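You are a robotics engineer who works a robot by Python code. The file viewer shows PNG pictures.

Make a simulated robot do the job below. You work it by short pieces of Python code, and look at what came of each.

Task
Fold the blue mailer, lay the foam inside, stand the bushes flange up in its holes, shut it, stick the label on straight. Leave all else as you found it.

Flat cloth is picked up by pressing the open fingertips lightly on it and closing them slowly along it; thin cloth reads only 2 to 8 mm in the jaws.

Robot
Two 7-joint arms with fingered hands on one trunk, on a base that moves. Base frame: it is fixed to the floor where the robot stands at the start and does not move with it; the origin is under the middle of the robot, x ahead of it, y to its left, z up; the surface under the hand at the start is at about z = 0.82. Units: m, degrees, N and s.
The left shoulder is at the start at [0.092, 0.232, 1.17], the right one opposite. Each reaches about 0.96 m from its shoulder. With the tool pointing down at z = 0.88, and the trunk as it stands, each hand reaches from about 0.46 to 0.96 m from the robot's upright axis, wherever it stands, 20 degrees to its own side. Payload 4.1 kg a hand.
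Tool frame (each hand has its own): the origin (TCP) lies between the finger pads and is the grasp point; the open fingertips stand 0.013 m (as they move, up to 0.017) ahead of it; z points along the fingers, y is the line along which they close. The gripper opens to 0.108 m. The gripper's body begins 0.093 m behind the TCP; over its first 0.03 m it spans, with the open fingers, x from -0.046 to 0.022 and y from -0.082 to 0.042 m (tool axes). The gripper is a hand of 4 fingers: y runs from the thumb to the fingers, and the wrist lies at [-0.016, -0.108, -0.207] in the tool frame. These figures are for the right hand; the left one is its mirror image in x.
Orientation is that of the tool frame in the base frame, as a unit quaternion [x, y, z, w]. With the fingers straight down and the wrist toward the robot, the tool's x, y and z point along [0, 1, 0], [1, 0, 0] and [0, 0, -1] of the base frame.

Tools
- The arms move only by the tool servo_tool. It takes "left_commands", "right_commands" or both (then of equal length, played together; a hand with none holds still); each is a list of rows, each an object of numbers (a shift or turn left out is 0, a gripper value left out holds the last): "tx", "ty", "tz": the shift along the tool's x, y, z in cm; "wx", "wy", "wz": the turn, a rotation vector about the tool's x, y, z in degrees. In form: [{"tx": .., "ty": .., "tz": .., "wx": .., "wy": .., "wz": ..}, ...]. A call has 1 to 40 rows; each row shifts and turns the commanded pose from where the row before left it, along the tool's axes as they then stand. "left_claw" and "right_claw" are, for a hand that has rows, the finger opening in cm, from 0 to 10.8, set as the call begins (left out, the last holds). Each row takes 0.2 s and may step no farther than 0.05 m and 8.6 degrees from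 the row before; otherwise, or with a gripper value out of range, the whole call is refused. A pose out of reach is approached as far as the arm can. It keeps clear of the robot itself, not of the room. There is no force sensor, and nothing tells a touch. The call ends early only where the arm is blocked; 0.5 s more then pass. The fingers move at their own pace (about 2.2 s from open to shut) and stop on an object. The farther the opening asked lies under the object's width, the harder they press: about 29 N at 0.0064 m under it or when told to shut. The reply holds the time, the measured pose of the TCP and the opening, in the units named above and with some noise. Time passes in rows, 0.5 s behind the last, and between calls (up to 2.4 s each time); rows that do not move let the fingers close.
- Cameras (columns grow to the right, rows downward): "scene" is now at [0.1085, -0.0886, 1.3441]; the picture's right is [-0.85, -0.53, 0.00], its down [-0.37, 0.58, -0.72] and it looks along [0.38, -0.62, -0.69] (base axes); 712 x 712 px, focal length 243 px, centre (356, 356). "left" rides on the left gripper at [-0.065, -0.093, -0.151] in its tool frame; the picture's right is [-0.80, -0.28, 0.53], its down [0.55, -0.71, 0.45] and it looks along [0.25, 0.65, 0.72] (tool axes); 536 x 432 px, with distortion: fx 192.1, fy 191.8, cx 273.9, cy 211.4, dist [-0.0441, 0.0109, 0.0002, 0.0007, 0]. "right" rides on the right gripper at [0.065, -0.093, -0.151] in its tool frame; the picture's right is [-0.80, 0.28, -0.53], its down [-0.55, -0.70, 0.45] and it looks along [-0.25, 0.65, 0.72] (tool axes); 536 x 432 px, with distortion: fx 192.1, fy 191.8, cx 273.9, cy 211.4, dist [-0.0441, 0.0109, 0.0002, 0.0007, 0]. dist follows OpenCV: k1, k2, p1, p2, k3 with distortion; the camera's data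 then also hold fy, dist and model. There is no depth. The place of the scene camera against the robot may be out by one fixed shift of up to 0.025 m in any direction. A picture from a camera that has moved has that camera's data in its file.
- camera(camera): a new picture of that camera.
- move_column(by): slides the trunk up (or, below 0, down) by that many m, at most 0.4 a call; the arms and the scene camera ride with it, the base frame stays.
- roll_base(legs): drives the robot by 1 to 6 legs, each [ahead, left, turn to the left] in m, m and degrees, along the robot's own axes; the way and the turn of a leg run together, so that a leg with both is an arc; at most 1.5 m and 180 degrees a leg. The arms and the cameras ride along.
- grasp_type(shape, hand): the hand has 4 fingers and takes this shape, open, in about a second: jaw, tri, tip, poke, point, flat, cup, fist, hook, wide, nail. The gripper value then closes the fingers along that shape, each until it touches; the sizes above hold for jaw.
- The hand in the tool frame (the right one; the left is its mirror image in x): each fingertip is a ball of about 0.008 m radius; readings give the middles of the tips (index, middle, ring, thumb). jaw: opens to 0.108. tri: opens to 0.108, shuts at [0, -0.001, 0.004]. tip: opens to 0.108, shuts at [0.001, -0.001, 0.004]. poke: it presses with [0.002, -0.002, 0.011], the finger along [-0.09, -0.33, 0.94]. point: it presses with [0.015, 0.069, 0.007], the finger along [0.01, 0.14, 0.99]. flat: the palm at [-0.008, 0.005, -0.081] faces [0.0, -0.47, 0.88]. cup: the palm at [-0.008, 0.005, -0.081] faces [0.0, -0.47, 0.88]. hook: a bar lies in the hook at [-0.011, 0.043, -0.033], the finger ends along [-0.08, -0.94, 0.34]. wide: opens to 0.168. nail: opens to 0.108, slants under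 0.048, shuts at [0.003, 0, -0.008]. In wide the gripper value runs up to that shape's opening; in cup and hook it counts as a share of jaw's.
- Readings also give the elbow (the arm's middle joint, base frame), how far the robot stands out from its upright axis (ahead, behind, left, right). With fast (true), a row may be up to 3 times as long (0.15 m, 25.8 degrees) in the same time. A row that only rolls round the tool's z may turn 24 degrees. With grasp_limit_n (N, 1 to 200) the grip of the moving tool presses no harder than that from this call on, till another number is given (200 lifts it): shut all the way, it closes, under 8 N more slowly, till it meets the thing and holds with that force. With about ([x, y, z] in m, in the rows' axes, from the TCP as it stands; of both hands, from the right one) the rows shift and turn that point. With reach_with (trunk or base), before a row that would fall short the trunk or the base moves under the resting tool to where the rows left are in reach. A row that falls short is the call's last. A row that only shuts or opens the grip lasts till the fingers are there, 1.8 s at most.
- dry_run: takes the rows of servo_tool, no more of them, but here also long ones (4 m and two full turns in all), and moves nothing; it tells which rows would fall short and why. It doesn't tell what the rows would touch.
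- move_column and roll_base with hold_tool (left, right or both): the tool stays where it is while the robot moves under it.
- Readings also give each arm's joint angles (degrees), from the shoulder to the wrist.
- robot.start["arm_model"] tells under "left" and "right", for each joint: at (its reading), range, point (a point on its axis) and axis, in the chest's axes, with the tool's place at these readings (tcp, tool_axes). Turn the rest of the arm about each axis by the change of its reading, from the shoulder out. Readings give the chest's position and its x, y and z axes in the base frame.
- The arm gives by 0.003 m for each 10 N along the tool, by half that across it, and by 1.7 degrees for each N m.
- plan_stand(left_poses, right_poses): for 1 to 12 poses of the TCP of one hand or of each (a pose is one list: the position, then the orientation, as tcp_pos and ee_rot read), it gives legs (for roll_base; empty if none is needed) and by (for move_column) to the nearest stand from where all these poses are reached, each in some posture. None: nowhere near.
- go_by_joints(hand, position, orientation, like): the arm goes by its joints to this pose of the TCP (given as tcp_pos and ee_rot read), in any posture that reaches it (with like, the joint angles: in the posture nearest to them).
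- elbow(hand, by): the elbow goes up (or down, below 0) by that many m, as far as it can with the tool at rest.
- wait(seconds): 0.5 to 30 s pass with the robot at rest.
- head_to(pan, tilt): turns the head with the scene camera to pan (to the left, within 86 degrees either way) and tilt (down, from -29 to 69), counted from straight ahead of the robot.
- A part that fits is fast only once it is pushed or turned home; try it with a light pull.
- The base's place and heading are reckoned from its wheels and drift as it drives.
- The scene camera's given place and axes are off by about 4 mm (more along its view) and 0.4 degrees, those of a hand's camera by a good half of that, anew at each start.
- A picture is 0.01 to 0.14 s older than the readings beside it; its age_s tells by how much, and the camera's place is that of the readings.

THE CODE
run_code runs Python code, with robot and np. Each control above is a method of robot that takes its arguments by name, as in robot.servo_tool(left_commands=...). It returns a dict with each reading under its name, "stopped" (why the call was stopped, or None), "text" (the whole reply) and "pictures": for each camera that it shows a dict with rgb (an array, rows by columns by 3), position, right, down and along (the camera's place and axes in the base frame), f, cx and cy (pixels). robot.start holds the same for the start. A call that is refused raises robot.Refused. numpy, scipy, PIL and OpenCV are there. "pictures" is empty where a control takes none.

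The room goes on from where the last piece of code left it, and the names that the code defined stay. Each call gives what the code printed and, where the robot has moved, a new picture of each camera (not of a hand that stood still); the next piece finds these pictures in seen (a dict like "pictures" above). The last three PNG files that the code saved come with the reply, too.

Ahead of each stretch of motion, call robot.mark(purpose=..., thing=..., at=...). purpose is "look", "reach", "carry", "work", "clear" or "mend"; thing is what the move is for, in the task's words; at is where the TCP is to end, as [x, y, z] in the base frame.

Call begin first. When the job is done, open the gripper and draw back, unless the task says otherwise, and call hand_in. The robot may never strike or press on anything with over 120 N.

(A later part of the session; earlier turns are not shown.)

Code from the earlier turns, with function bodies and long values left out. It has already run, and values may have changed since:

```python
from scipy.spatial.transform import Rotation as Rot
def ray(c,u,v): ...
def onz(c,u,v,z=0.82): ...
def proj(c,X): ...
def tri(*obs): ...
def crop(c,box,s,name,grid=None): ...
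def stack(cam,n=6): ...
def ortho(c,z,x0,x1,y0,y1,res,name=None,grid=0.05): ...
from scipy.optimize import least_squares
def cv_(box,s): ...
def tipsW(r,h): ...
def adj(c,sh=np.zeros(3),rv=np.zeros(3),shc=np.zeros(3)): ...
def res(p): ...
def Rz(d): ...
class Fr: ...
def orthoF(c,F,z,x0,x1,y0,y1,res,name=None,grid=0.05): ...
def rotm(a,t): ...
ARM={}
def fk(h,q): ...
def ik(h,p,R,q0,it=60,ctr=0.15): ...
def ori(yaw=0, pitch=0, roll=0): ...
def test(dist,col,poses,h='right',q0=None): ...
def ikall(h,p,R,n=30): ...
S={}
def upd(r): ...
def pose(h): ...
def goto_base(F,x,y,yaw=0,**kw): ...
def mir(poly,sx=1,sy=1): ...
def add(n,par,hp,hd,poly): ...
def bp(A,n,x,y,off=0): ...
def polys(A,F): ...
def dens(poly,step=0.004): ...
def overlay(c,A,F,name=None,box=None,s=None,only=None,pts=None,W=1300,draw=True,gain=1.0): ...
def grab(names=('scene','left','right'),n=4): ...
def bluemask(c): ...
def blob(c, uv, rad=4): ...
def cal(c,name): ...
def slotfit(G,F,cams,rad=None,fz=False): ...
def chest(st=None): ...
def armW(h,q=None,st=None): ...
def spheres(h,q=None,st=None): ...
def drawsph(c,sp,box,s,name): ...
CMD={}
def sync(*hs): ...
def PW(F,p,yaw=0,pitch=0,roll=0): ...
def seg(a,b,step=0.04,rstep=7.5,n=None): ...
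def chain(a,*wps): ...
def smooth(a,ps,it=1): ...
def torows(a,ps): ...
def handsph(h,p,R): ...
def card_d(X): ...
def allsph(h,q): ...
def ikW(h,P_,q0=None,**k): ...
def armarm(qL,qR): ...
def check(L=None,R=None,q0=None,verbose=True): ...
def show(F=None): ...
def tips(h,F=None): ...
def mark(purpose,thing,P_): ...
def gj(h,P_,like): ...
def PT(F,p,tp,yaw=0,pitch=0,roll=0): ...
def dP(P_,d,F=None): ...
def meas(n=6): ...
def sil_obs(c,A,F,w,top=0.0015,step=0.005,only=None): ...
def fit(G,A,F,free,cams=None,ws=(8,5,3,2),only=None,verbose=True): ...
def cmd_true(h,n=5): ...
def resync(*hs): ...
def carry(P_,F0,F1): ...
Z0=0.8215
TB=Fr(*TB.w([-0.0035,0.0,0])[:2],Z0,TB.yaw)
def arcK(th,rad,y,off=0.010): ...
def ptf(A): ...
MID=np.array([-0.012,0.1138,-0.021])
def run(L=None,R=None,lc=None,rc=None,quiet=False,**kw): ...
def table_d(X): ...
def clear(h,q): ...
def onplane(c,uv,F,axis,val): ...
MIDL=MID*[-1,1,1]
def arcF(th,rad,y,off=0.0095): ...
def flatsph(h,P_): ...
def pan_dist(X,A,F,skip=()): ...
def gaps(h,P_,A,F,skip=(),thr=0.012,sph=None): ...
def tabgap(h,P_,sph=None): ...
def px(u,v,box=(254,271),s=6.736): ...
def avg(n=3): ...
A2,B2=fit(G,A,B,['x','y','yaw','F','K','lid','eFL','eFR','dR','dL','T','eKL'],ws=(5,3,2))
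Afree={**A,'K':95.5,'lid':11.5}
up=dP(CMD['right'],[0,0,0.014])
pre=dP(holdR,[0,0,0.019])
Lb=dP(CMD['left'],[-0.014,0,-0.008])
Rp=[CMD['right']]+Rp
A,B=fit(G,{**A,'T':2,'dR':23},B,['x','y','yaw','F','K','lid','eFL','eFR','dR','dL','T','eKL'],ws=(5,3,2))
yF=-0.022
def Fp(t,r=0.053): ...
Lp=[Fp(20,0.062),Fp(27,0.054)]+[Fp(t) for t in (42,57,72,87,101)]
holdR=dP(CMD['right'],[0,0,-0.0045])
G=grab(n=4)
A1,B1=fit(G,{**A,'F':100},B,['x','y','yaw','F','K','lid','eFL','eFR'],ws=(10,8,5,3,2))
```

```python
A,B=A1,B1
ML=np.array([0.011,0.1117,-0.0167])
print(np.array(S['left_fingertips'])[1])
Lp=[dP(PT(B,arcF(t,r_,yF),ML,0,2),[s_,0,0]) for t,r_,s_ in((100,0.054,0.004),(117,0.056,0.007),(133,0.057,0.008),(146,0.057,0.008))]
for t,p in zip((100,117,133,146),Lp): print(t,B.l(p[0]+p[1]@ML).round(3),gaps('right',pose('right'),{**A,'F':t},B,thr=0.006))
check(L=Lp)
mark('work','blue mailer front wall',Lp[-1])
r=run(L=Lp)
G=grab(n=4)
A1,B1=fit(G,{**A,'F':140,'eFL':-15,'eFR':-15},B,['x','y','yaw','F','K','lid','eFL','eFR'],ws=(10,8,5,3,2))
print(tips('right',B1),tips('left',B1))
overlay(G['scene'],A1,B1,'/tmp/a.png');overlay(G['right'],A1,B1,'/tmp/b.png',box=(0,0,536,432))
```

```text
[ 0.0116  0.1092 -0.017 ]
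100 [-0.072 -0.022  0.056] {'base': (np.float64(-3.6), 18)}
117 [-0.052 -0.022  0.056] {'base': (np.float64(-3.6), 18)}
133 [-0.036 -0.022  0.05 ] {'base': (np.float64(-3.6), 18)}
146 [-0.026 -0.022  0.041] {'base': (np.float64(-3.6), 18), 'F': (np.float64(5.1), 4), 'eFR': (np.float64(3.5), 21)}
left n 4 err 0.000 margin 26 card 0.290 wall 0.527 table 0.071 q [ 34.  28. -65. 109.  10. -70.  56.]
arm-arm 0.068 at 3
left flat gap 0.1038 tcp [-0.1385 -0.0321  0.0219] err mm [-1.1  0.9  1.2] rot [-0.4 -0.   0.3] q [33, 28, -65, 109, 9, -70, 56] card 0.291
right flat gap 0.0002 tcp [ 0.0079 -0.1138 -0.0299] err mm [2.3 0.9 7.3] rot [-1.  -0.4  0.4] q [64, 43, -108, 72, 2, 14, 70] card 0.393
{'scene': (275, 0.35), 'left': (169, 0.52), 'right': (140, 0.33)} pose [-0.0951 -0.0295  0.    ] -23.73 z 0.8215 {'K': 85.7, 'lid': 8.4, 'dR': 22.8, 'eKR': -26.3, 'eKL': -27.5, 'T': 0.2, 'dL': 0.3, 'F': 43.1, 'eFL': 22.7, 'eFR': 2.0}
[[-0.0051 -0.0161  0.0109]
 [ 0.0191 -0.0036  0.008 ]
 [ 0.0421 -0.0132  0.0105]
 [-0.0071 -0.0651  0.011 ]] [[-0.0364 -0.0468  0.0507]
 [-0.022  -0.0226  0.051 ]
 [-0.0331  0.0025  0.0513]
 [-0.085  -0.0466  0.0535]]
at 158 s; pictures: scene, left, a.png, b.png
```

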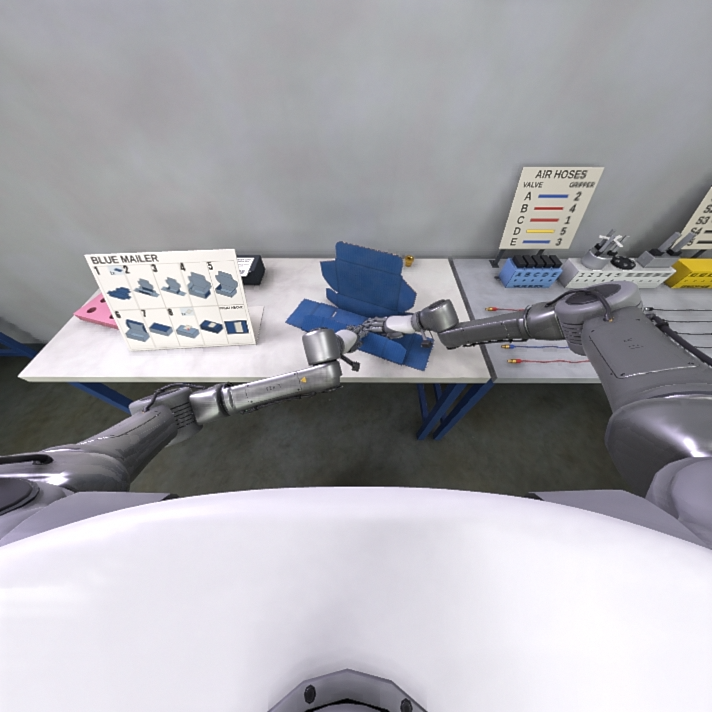

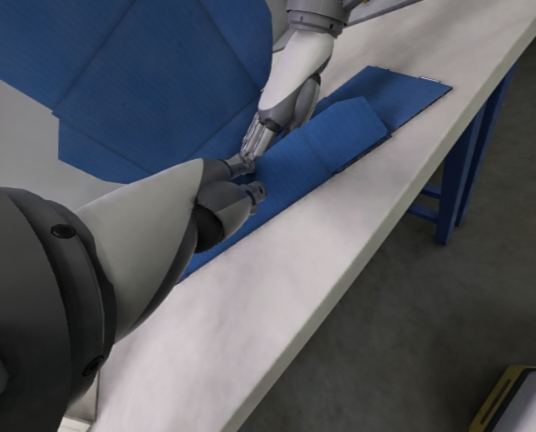

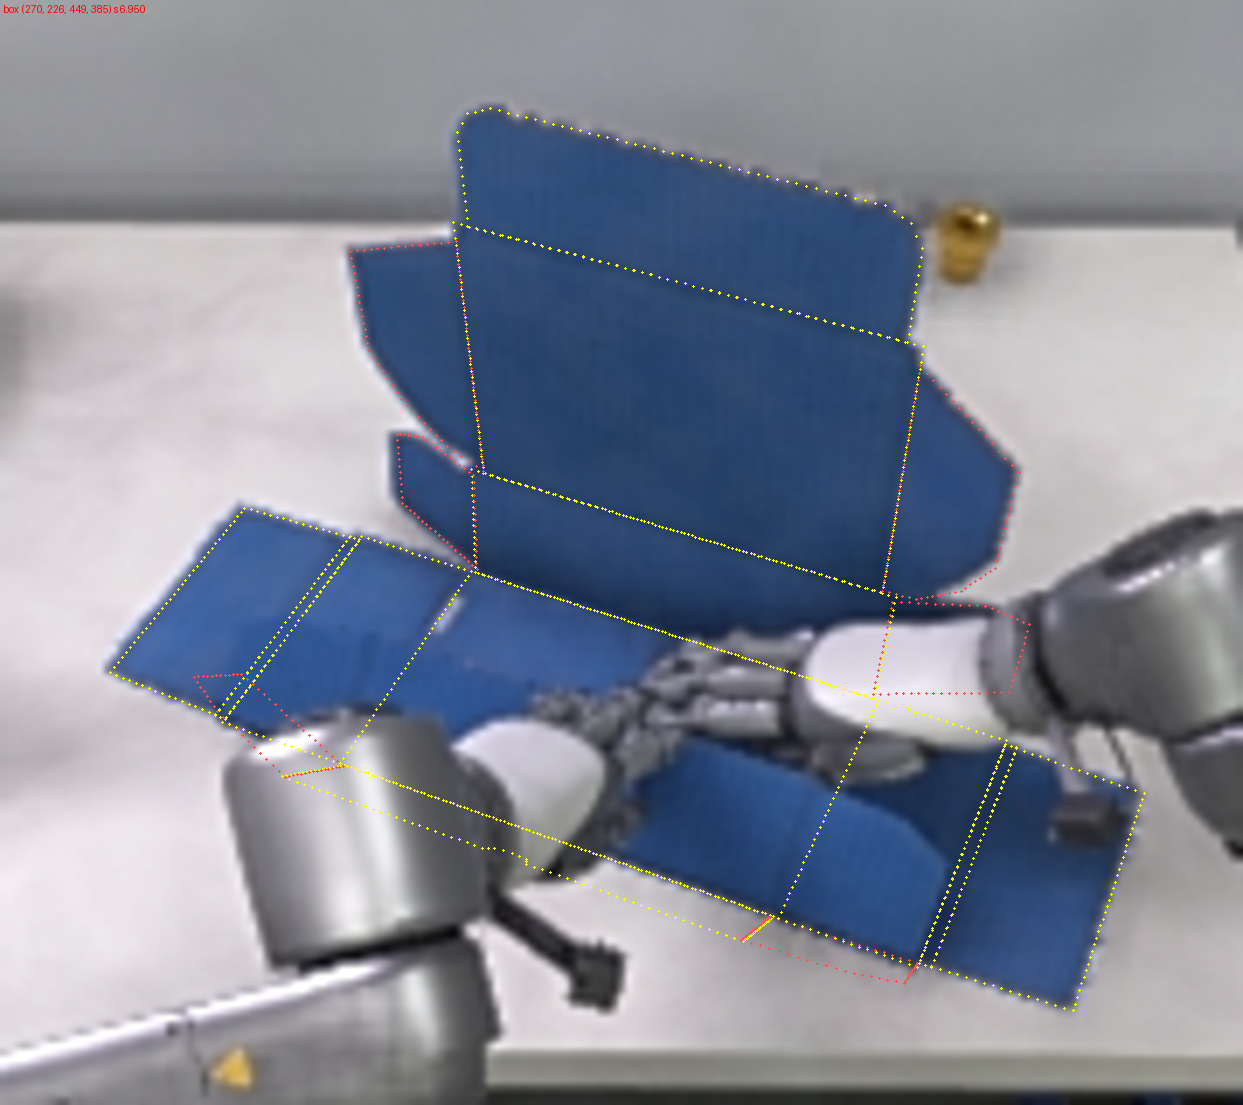

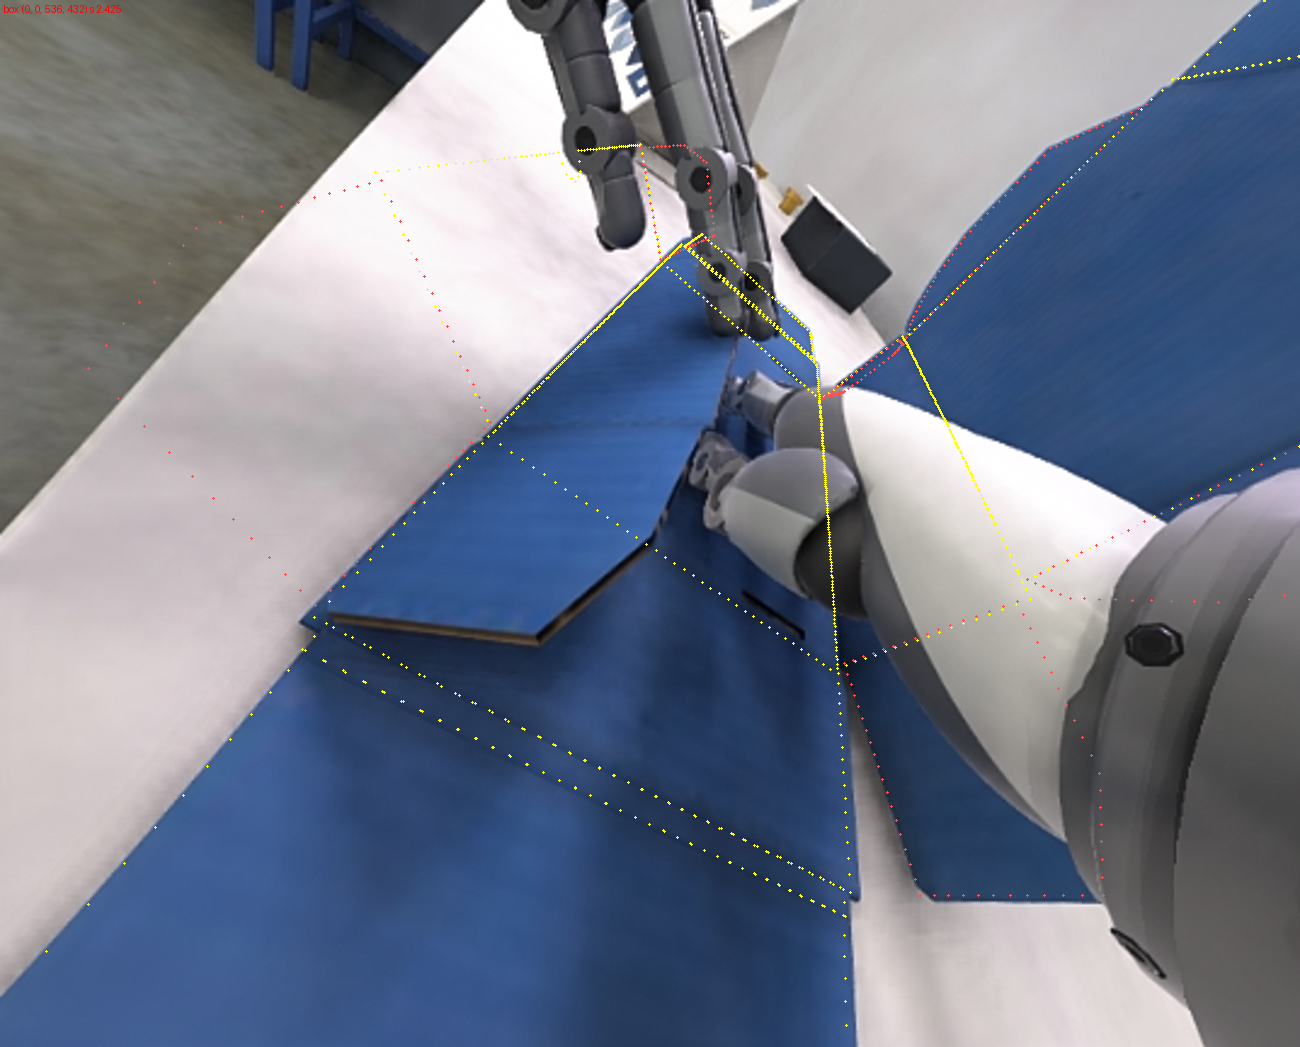

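```python
def fitpts(obs,A,F,free):
    # obs: (cam, panel, x, y, off, u, v)
    def mk(v): return {**A,**{k:A.get(k,0)+x for k,x in zip(free,v)}}
    def rs(v):
        AA=mk(v);return np.concatenate([proj(c,F.w(bp(AA,n,x,y,off)))[0]-[u,v_] for c,n,x,y,off,u,v_ in obs])
    s=least_squares(rs,np.zeros(len(free)));AA=mk(s.x);print({k:round(float(AA[k]),1) for k in free},s.fun.round(1));return AA
def U(u,v,box=(0,0),s=2.425): return (u/s+box[0]-.5,v/s+box[1]-.5)
B=B1
c=G['right']
A=fitpts([(c,'eFR',-0.1268,-0.1889,-0.0015,*U(538,636)),(c,'eFR',-0.1394,-0.1636,-0.0015,*U(648,538)),(c,'eFR',-0.1424,-0.1162,-0.0015,*U(706,427)),(c,'eFR',-0.0793,-0.1889,-0.0015,*U(331,612))],{**A,'F':138,'eFR':0},B,['F','eFR'])
overlay(c,A,B,'/tmp/b.png',box=(100,60,380,300),only=['F','eFR','eFL'])
overlay(G['left'],A,B,'/tmp/c.png',box=(140,50,470,300),only=['F','eFR','eFL'])
```

```text
{'F': 135.9, 'eFR': 0.1} [ 1.3  1.2  1.5  0.3 -0.8 -2.1 -3.1  0.2]
at 158 s; pictures: b.png, c.png
```

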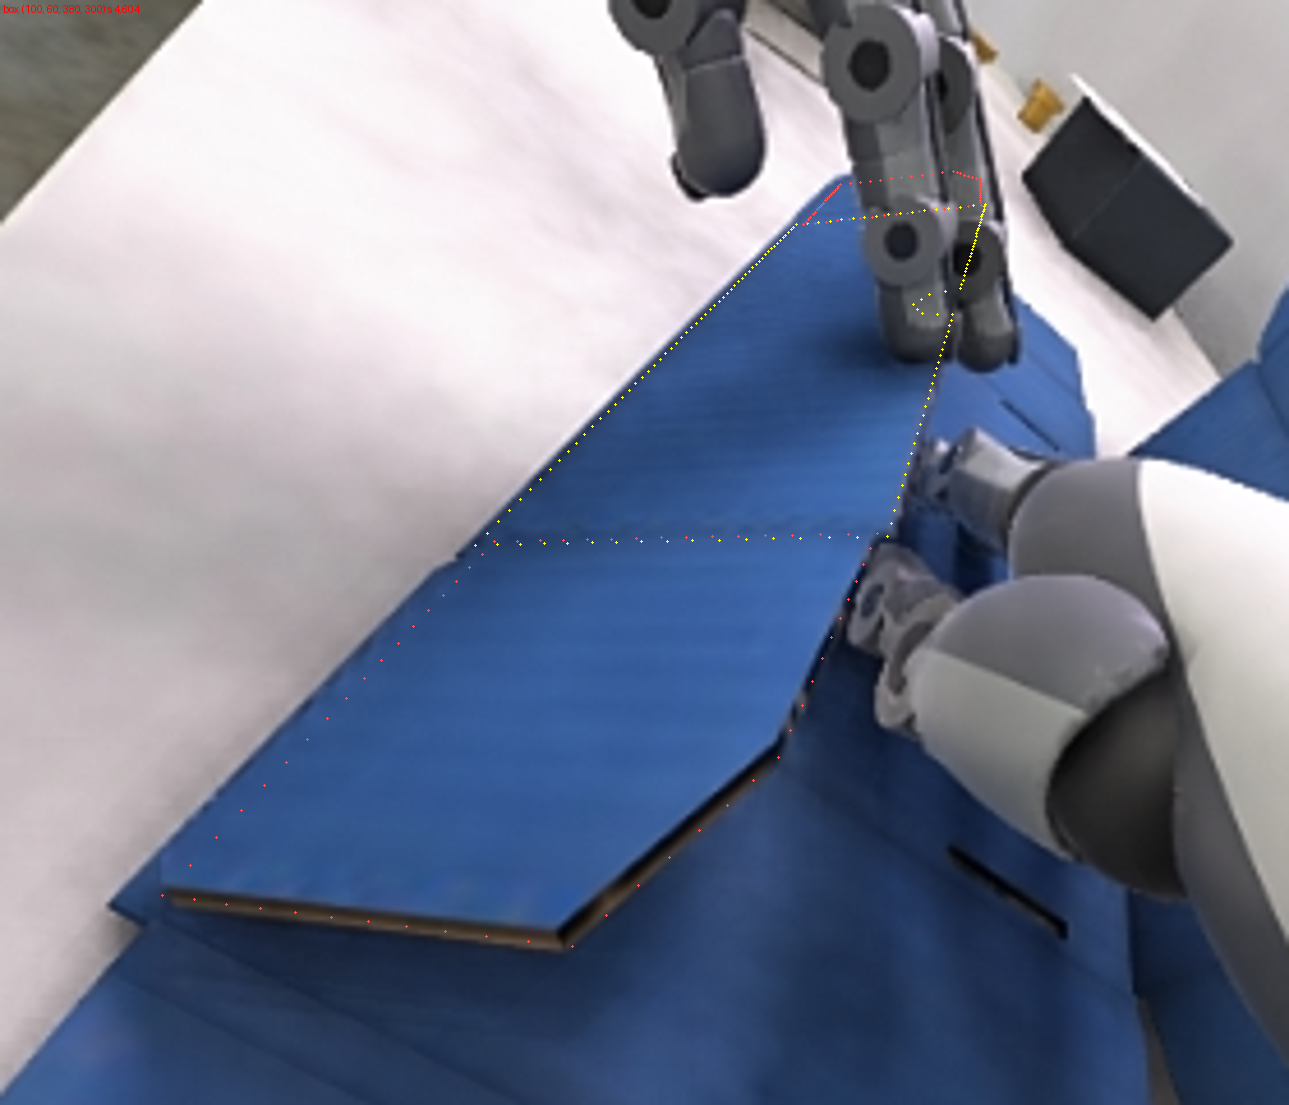

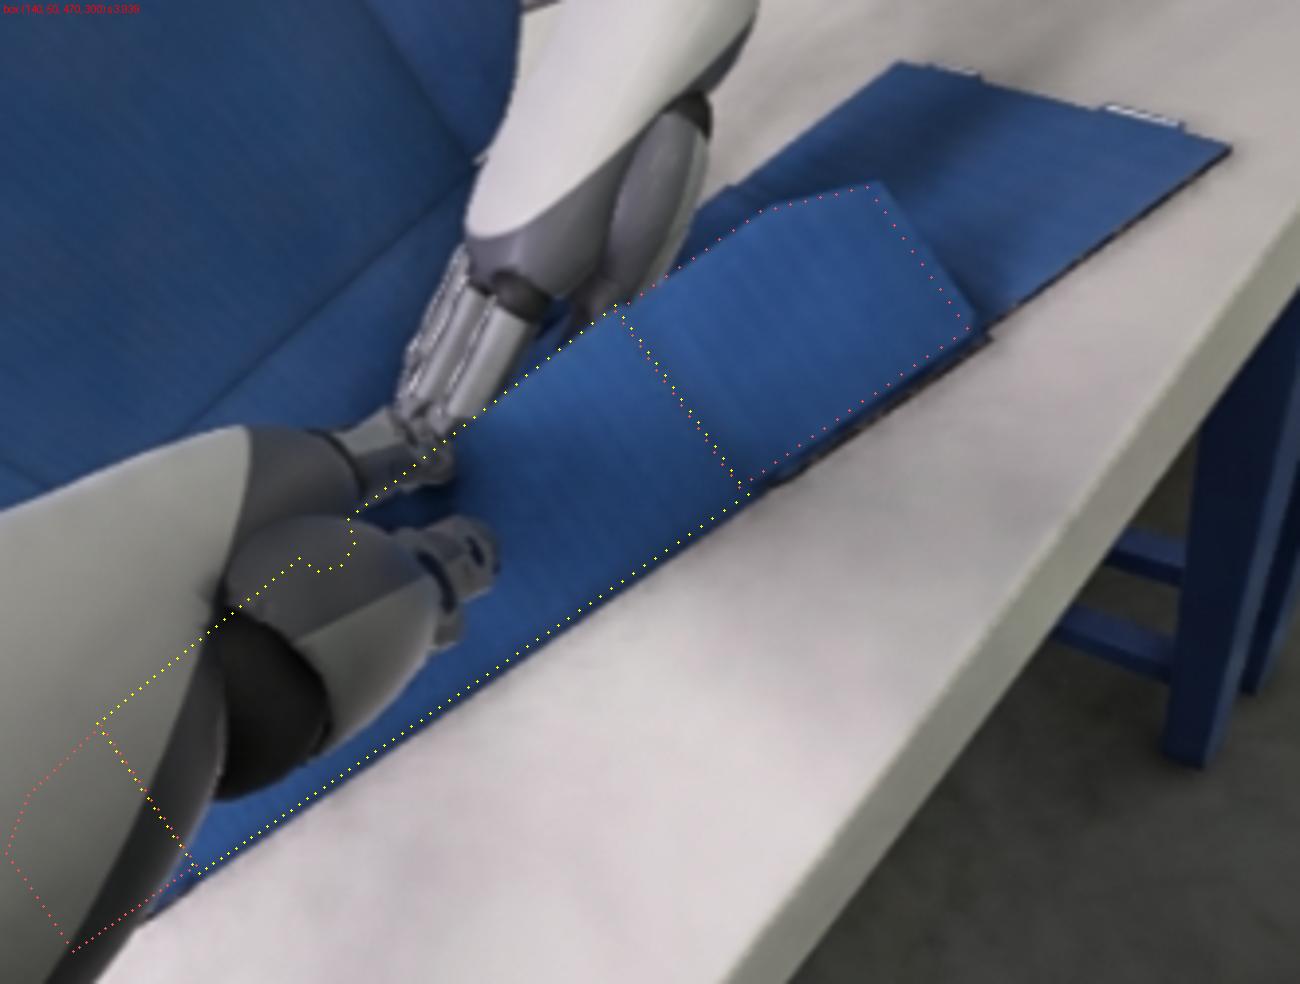

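```python
def BF(x,y,yaw):
    o=TB.w([x,y,0]);return Fr(o[0],o[1],Z0,TB.yaw+yaw)
def jawP(F,h,fg,pitch,D,x=-0.008):
    # fingers' ball centre at (u,z) of the side wall; h: which side/hand
    sy=-1 if h=='right' else 1
    return PT(F,[x,sy*(0.1197+fg[0]),fg[1]],np.array([0,D/2,0.004]),-sy*90,pitch)
for cy,yw in((-0.03,-40),(0.03,-40),(0.0,-32)):
    Bt=BF(-0.19,cy,yw);print('---',cy,yw)
    hl=PW(Bt,[-0.078,0.02,0.0145],0,0)
    qq=check(L=seg(CMD['left'],hl))
    for nm,p in(('earK',PT(Bt,[0.135,-0.165,0.025],MID,70,5)),('door',PT(Bt,[0,-0.045,0.022],MID,90,5)),('earF',PT(Bt,[-0.10,-0.165,0.025],MID,35,5)),('under',jawP(Bt,'right',(0.12,-0.012),70,0.075)),('mid',jawP(Bt,'right',(0.0,0.095),45,0.075)),('end',jawP(Bt,'right',(-0.0155,0.025),0,0.025))):
        q_,e,mg,_=ikW('right',p,None if nm=='earK' else q_)
        print(nm,q_.round(),round(e,4),round(mg),np.round(clear('right',q_),3),'aa',round(armarm(qq['left'],q_),3))
print(ARM['right']['rng'].T,ARM['left']['rng'].T)
```

```text
--- -0.03 -40
left n 3 err 0.000 margin 33 card 0.250 wall 0.527 table 0.064 q [ 37.  38. -67. 111.  24. -57.  41.]
arm-arm 0.074 at 0
earK [ 30.  71. -80. 116.  -3. -29.  74.] 0.0 28 [0.572 0.593 0.048] aa 0.233
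door [ 38.  56. -85. 117.  11. -33.  52.] 0.0 27 [0.421 0.601 0.045] aa 0.086
earF [-17.  13. -63. 124. -45. -82.  59.] 0.0 20 [0.466 0.784 0.148] aa 0.123
under [-12.  18. -13.  67. -30.  70.  39.] 0.0 41 [0.565 0.711 0.071] aa 0.262
mid [ -2.  40. -34. 104. -50.  15.  79.] 0.0 40 [0.466 0.629 0.11 ] aa 0.126
end [ 57.  54. -97. 118.  20. -37.  59.] 0.0 26 [0.387 0.568 0.08 ] aa 0.042
--- 0.03 -40
left n 3 err 0.000 margin 31 card 0.202 wall 0.527 table 0.064 q [ 35.  46. -66. 113.  28. -52.  38.]
arm-arm 0.090 at 0
earK [ 32.  64. -82. 118.  -2. -38.  74.] 0.0 26 [0.514 0.593 0.048] aa 0.233
door [ 39.  48. -83. 116.  11. -41.  51.] 0.0 28 [0.365 0.601 0.045] aa 0.086
earF [-17.   5. -66. 117. -49. -84.  59.] 0.0 27 [0.42  0.784 0.148] aa 0.123
under [  36.   42. -112.   67. -111.  -86.  171.] 0.0149 1 [0.51  0.711 0.073] aa 0.262
mid [ 40.  56. -88. 104. -92. -31. 149.] 0.0 23 [0.411 0.629 0.095] aa 0.126
end [ 61.  46. -99. 115.  19. -41.  66.] 0.0 29 [0.33  0.568 0.08 ] aa 0.042
--- 0.0 -32
left n 2 err 0.000 margin 30 card 0.238 wall 0.531 table 0.064 q [ 33.  39. -65. 114.  19. -62.  48.]
arm-arm 0.091 at 0
earK [ 39.  68. -87. 110.   4. -21.  67.] 0.0 34 [0.544 0.557 0.048] aa 0.233
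door [ 46.  55. -90. 113.  18. -26.  45.] 0.0 31 [0.399 0.587 0.045] aa 0.086
earF [-12.  20. -65. 127. -38. -81.  58.] 0.0 17 [0.465 0.773 0.139] aa 0.123
under [ -4.  22. -20.  60. -27.  74.  40.] 0.0 41 [0.548 0.679 0.036] aa 0.262
mid [  5.  41. -37.  99. -46.  22.  77.] 0.0 45 [0.445 0.611 0.089] aa 0.126
end [  70.   50. -112.  112.   15.  -24.   68.] 0.0 32 [0.362 0.559 0.08 ] aa 0.042
[[ -66.  -23. -147.    2. -164. -115. -172.]
 [ 170.  147.  147.  144.  164.  115.  172.]] [[ -66.  -23. -147.    2. -164. -115. -172.]
 [ 170.  147.  147.  144.  164.  115.  172.]]
at 158 s; pictures: none, as the robot has not moved
```

```python
Lp=[dP(CMD['left'],[0.001,0,-0.007]),dP(CMD['left'],[0.002,0,-0.0135])]
mark('work','blue mailer front wall',Lp[-1])
r=run(L=Lp)
G1=grab(('right',),3)
print(tips('left'))
Lup=PW(B,[-0.085,0.02,0.10],0,2)
l1=dP(CMD['left'],[-0.012,0.004,0.03]);l2=dP(CMD['left'],[-0.005,0.018,0.068])
Lp=chain(CMD['left'],(l1,0.02),l2,Lup)
Rup=dP(CMD['right'],[0,0,0.024]);Rout=PT(B,[0.022,-0.25,0.04],MID,84,5)
Rp=[CMD['right']]*2+[dP(CMD['right'],[0,0,0.012])]+chain(dP(CMD['right'],[0,0,0.012]),dP(Rup,[0,-0.02,0]),Rout)
for p in Rp: print(B.l(p[0]+p[1]@MID).round(3),gaps('right',p,{**A,'F':88},B,thr=0.008))
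check(L=Lp,R=Rp)
mark('clear','blue mailer front wall',Lup)
r=run(L=Lp,R=Rp)
G=grab(n=4)
A1,B1=fit(G,{**A,'F':85,'eFL':0,'eFR':0},B,['x','y','yaw','F','K','lid','eFL','eFR','eKR','eKL','dR'],ws=(10,8,5,3,2))
overlay(G1['right'],{**A,'F':148},B,'/tmp/b.png',box=(100,60,380,300),only=['F','eFR','eFL'])
overlay(G['scene'],A1,B1,'/tmp/a.png')
```

```text
left flat gap 0.1038 tcp [-0.1348 -0.0342  0.0112] err mm [-0.1 -0.5  4. ] rot [-2.  -0.1  0.2] q [32, 28, -65, 108, 7, -67, 57] card 0.290
right flat gap 0.0002 tcp [ 0.0074 -0.1157 -0.0309] err mm [ 1.1 -0.2  6.3] rot [-0.9 -0.5  0.6] q [63, 43, -108, 72, 2, 14, 70] card 0.392
[[-0.0324 -0.0468  0.0468]
 [-0.0184 -0.0229  0.0452]
 [-0.0318  0.0016  0.0443]
 [-0.0829 -0.0479  0.0443]]
[ 0.016 -0.005 -0.002] {'base': (np.float64(-9.4), 0), 'oR': (np.float64(1.4), 20)}
[ 0.016 -0.005 -0.002] {'base': (np.float64(-9.4), 0), 'oR': (np.float64(1.4), 20)}
[ 0.016 -0.005  0.01 ] {'base': (np.float64(-1.5), 6)}
[ 0.016 -0.025  0.022] {}
[ 0.017 -0.062  0.025] {}
[ 0.018 -0.1    0.028] {}
[ 0.019 -0.137  0.031] {}
[ 0.02  -0.175  0.034] {}
[ 0.021 -0.212  0.037] {}
[ 0.022 -0.25   0.04 ] {}
left n 6 err 0.000 margin 28 card 0.262 wall 0.458 table 0.073 q [ 43.  33. -59. 109.  24. -72.  52.]
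right n 10 err 0.000 margin 37 card 0.391 wall 0.445 table 0.016 q [  52.   74. -101.   91.   -8.   18.   69.]
arm-arm 0.074 at 0
left flat gap 0.0 tcp [-0.0851  0.018   0.0994] err mm [-0.1 -2.  -0.6] rot [0.2 0.1 0.2] q [42, 32, -58, 109, 23, -72, 51] card 0.263
right flat gap 0.0002 tcp [-0.0007 -0.3602  0.0108] err mm [ 0.9 -0.6  1.6] rot [-0.  -0.2 -0.3] q [54, 74, -104, 93, -2, 16, 64] card 0.620
{'scene': (314, 0.43), 'left': (287, 0.38), 'right': (341, 0.24)} pose [-0.0975 -0.0311  0.    ] -23.69 z 0.8215 {'K': 87.3, 'lid': 6.3, 'dR': 23.2, 'eKR': -26.0, 'eKL': -26.4, 'T': 0.2, 'dL': 0.3, 'F': 70.9, 'eFL': -1.0, 'eFR': -1.1}
at 162 s; pictures: scene, right, left, b.png, a.png
```

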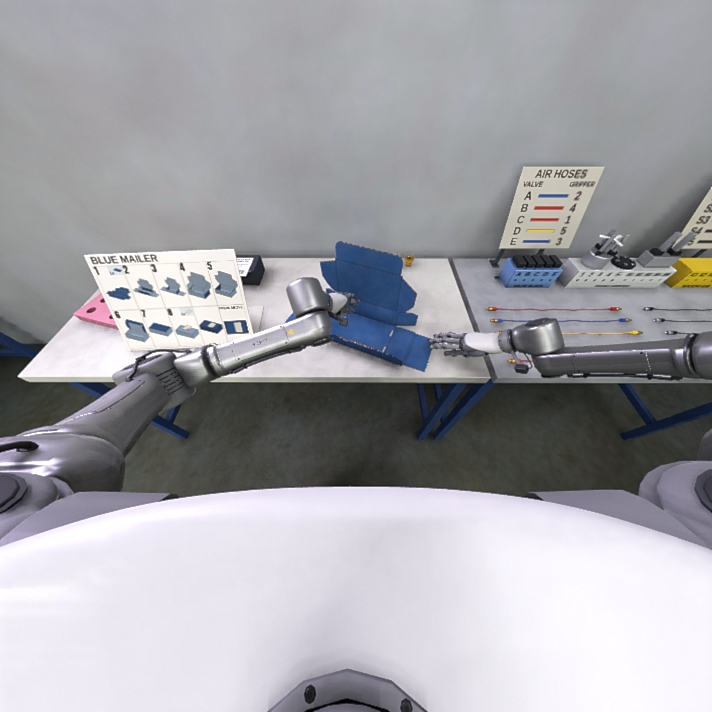

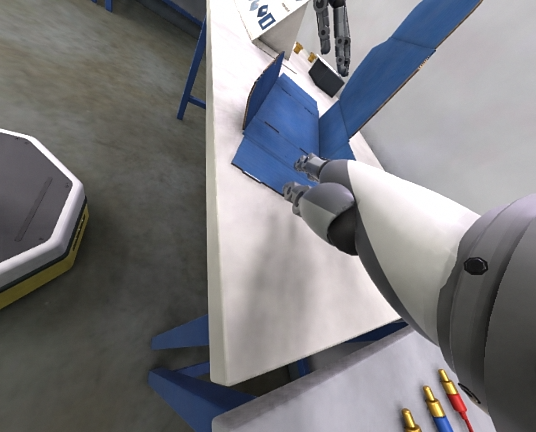

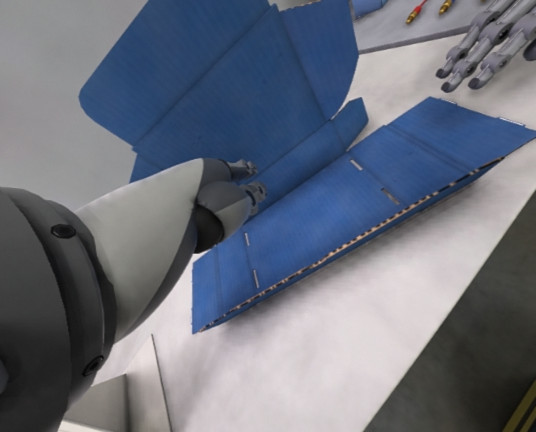

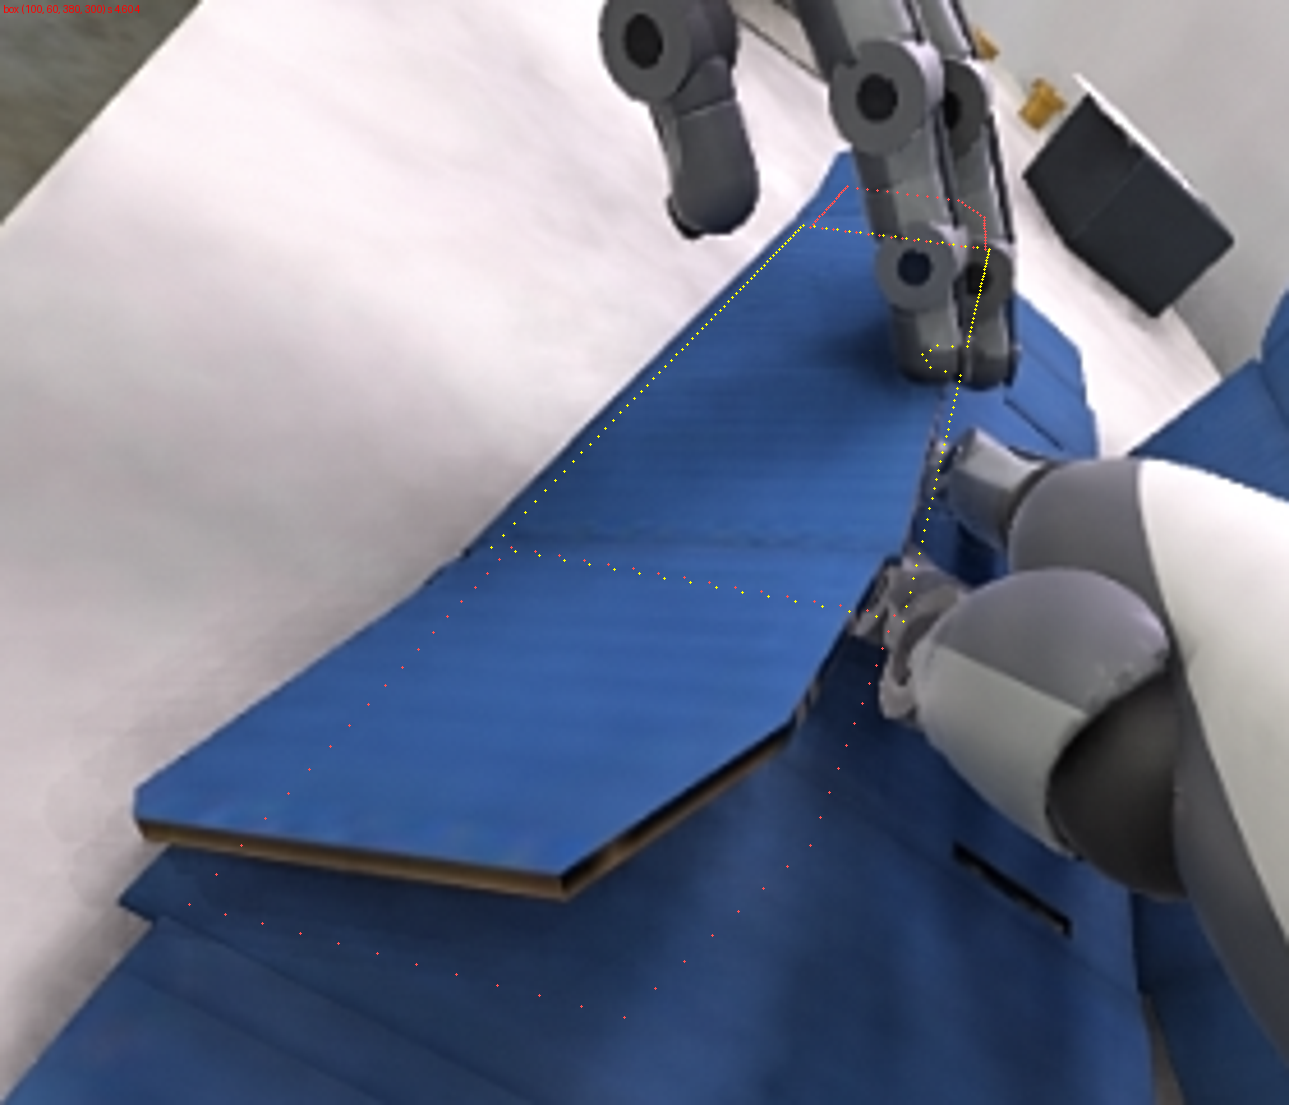

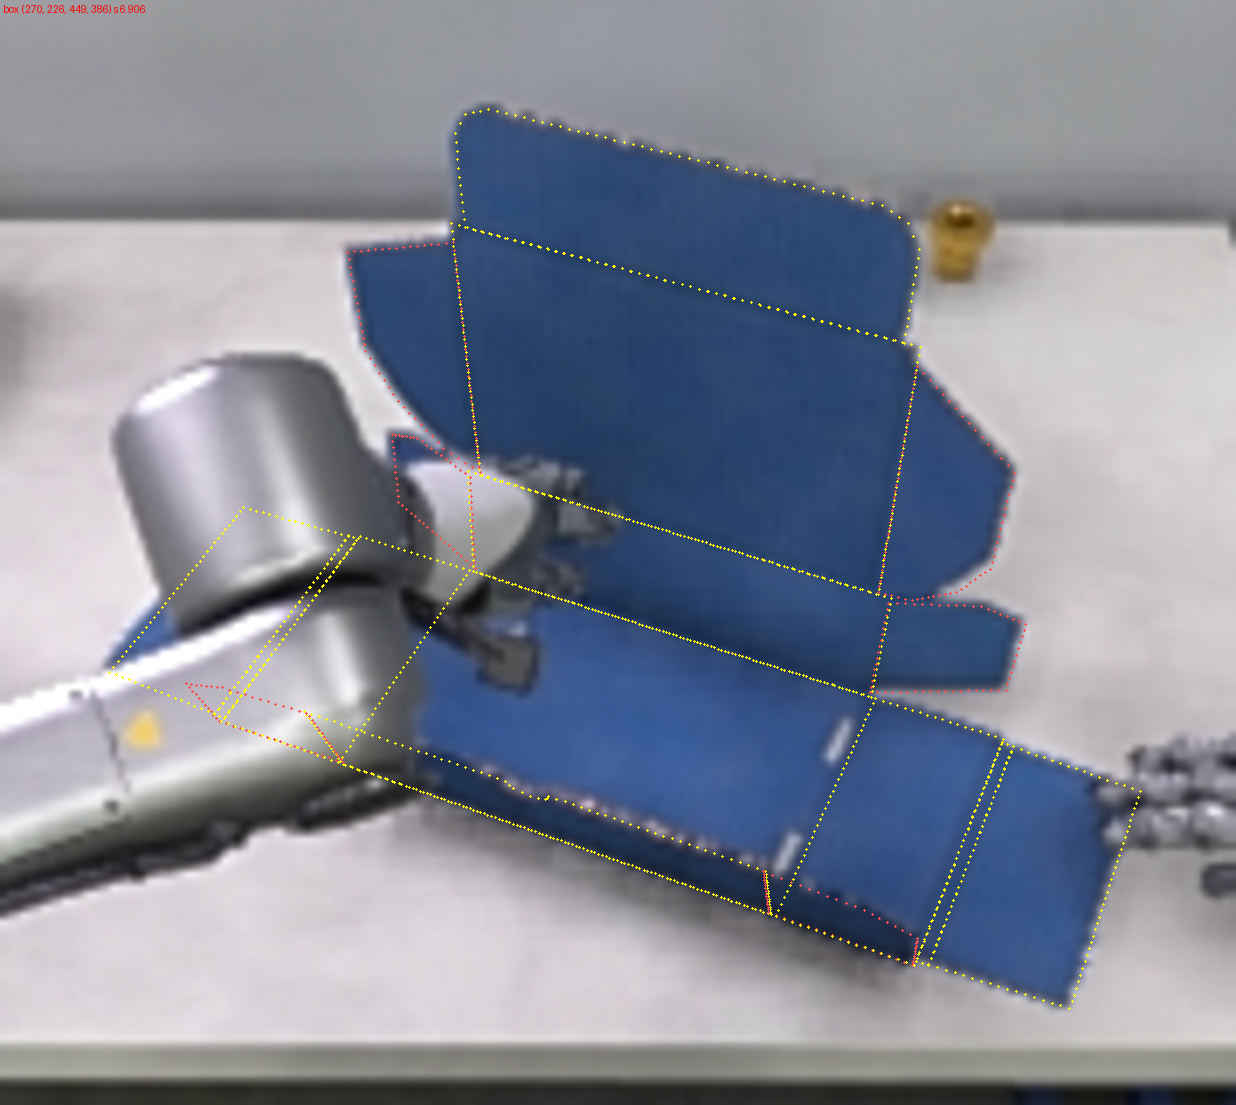

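```python
A,B=A1,B1
def wallP(F,ang,r,y,pitch=None):
    p=arcF(ang,r,y,off=0);return PT(F,p,np.array([0,0,0.003]),0,90-ang if pitch is None else pitch)
gp=wallP(B,A['F'],0.036,0.022)
mark('reach','blue mailer front wall',gp)
r=upd(robot.grasp_type(shape='jaw',hand='left'));resync('left')
mid=(gp[0]-gp[1][:,2]*0.035,gp[1])
Lp=seg(CMD['left'],mid,0.02,6)+seg(mid,gp,0.018)
check(L=Lp)
r=run(L=Lp,lc=2.4)
print(tips('left'))
G=grab(n=3)
A1,B1=fit(G,A,B,['x','y','yaw','F','K','lid'],ws=(5,3,2))
overlay(G['left'],A1,B1,'/tmp/a.png',box=(0,0,536,432),pts=tipsW(S,'left'))
overlay(G['right'],A1,B1,'/tmp/b.png',box=(200,0,400,200),pts=tipsW(S,'left'))
```

```text
left n 5 err 0.000 margin 33 card 0.243 wall 0.471 table 0.096 q [ 27.  31. -58. 104.  -5. -51.  57.]
arm-arm 0.299 at 4
left jaw gap 0.0253 tcp [-0.0883  0.0224  0.0392] err mm [0.8 0.4 0.9] rot [-0.1 -0.2 -0.2] q [27, 30, -58, 103, -6, -50, 57] card 0.243
right flat gap 0.0002 tcp [ 0.0008 -0.3573  0.0104] err mm [ 1.1 -0.   1.2] rot [-0.  -0.2 -0.3] q [54, 74, -104, 93, -2, 16, 64] card 0.620
[[-0.0719  0.0153  0.0413]
 [-0.0699  0.0312  0.0415]
 [-0.0693  0.0491  0.0456]
 [-0.1038  0.0222  0.0325]]
{'scene': (376, 0.49), 'left': (239, 0.42), 'right': (340, 0.14)} pose [-0.0983 -0.0307  0.    ] -23.63 z 0.8215 {'K': 86.7, 'lid': 6.8, 'dR': 23.2, 'eKR': -26.0, 'eKL': -26.4, 'T': 0.2, 'dL': 0.3, 'F': 70.1, 'eFL': -1.0, 'eFR': -1.1}
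at 166 s; pictures: scene, left, a.png, b.png
```

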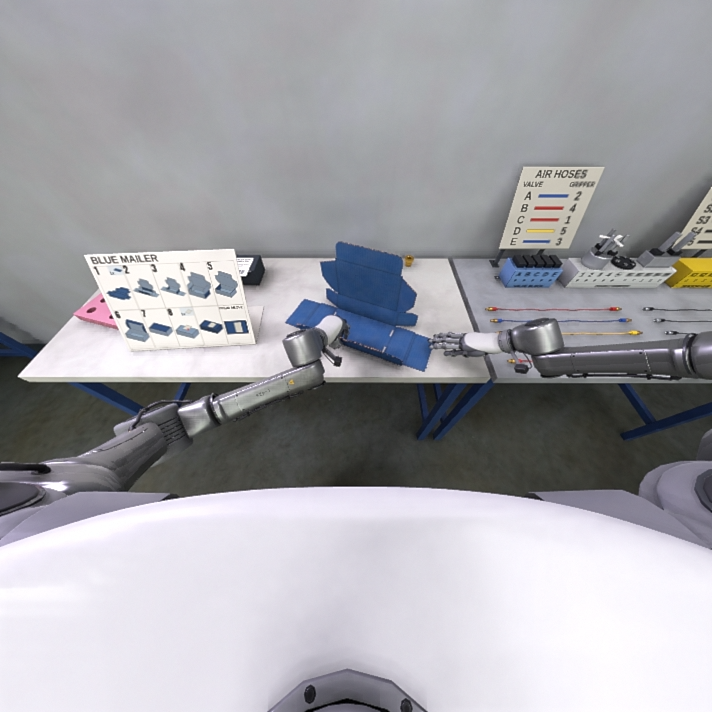

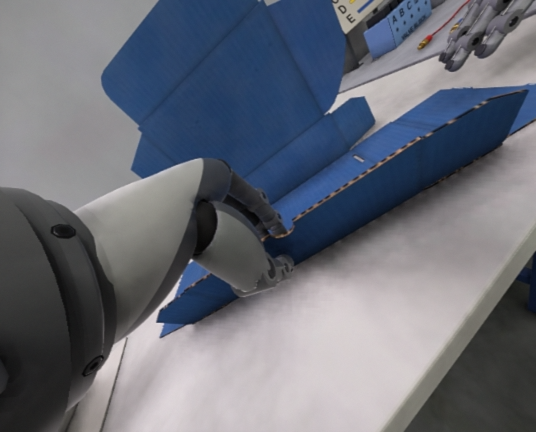

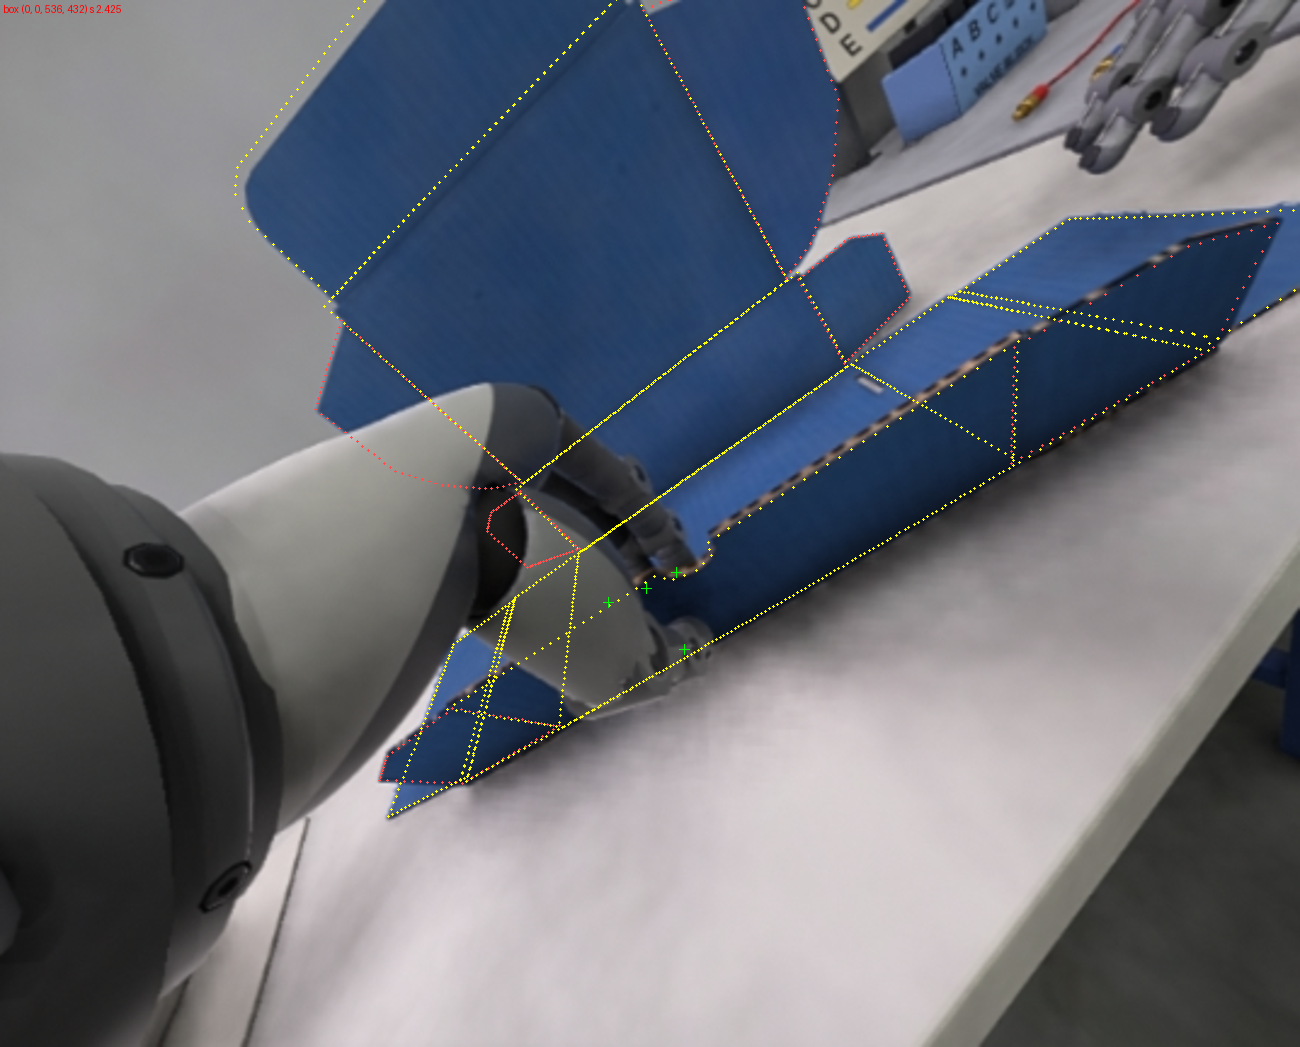

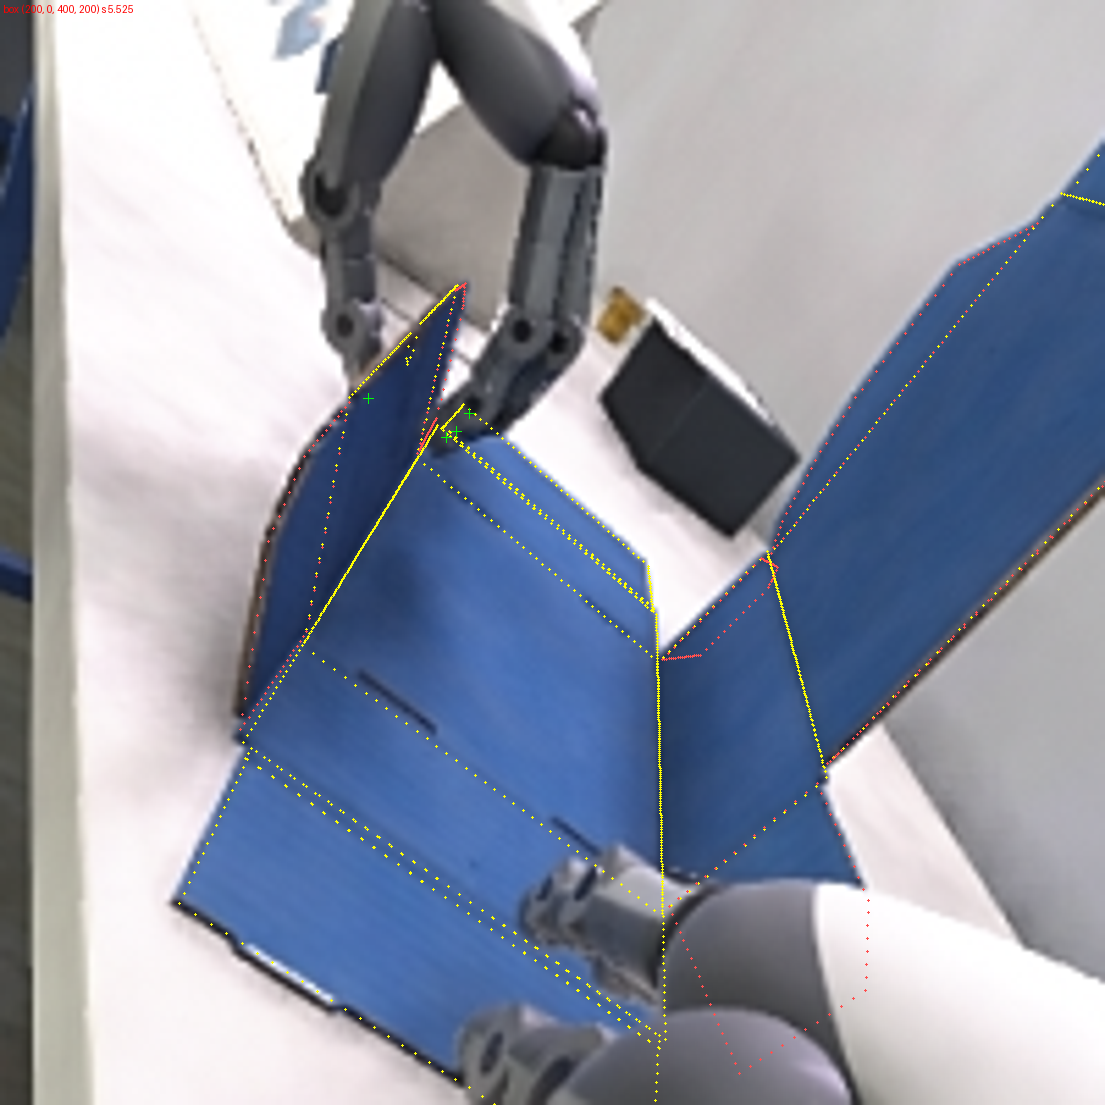

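```python
A,B=A1,B1
r=run(L=[CMD['left']],lc=0.0)
print(tips('left'))
Bt=BF(-0.19,-0.005,-32)
g1=wallP(Bt,88,0.036,0.022)
g1=dP(g1,[0,0,0.001])
Lp=seg(CMD['left'],g1,0.02,5)+[dP(g1,[0,0,-0.003])]
check(L=Lp)
print(gaps('right',pose('right'),{**A,'F':88},Bt,thr=0.05))
mark('carry','blue mailer',Lp[-1])
r=run(L=Lp)
G=grab(n=4)
A1,B1=fit(G,{**A,'F':88},Bt,['x','y','yaw','F','K','lid'],ws=(14,10,8,5,3,2))
print(tips('left',B1),tips('right',B1))
overlay(G['scene'],A1,B1,'/tmp/a.png')
overlay(G['right'],A1,B1,'/tmp/b.png',box=(0,0,536,432),pts=tipsW(S,'left'))
```

```text
left jaw gap 0.0 tcp [-0.0876  0.0225  0.0389] err mm [0.6 0.4 0.6] rot [-0.1 -0.1 -0.2] q [27, 30, -58, 103, -6, -50, 57] card 0.243
right flat gap 0.0002 tcp [ 0.0013 -0.3574  0.0103] err mm [ 1.  -0.1  1.1] rot [-0.  -0.2 -0.3] q [54, 74, -104, 93, -2, 16, 64] card 0.620
[[-0.0811  0.0147  0.0367]
 [-0.0804  0.0327  0.0372]
 [-0.0821  0.051   0.0388]
 [-0.0952  0.0218  0.0333]]
left n 5 err 0.000 margin 27 card 0.244 wall 0.499 table 0.088 q [ 33.  40. -64. 117.  18. -63.  49.]
arm-arm 0.300 at 0
{'eKR': (np.float64(37.8), 0)}
left jaw gap 0.0 tcp [-0.1664  0.0202  0.0397] err mm [1.6 0.3 1.2] rot [-0.3 -0.2 -0.1] q [33, 40, -64, 117, 17, -63, 49] card 0.246
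right flat gap 0.0002 tcp [ 0.0014 -0.3574  0.0103] err mm [ 1.2 -0.2  1.1] rot [-0.  -0.2 -0.3] q [54, 74, -104, 93, -2, 16, 63] card 0.620
{'scene': (328, 0.47), 'left': (245, 0.43), 'right': (299, 0.2)} pose [-0.1806  0.0015  0.    ] -24.65 z 0.8215 {'K': 85.8, 'lid': 6.6, 'dR': 23.2, 'eKR': -26.0, 'eKL': -26.4, 'T': 0.2, 'dL': 0.3, 'F': 82.8, 'eFL': -1.0, 'eFR': -1.1}
[[-0.0735  0.0131  0.0362]
 [-0.0718  0.0324  0.0371]
 [-0.0724  0.05    0.0398]
 [-0.0853  0.0222  0.0359]] [[ 0.0922 -0.251   0.046 ]
 [ 0.117  -0.2406  0.0416]
 [ 0.1394 -0.2527  0.0454]
 [ 0.087  -0.2999  0.0449]]
at 169 s; pictures: scene, left, a.png, b.png
```

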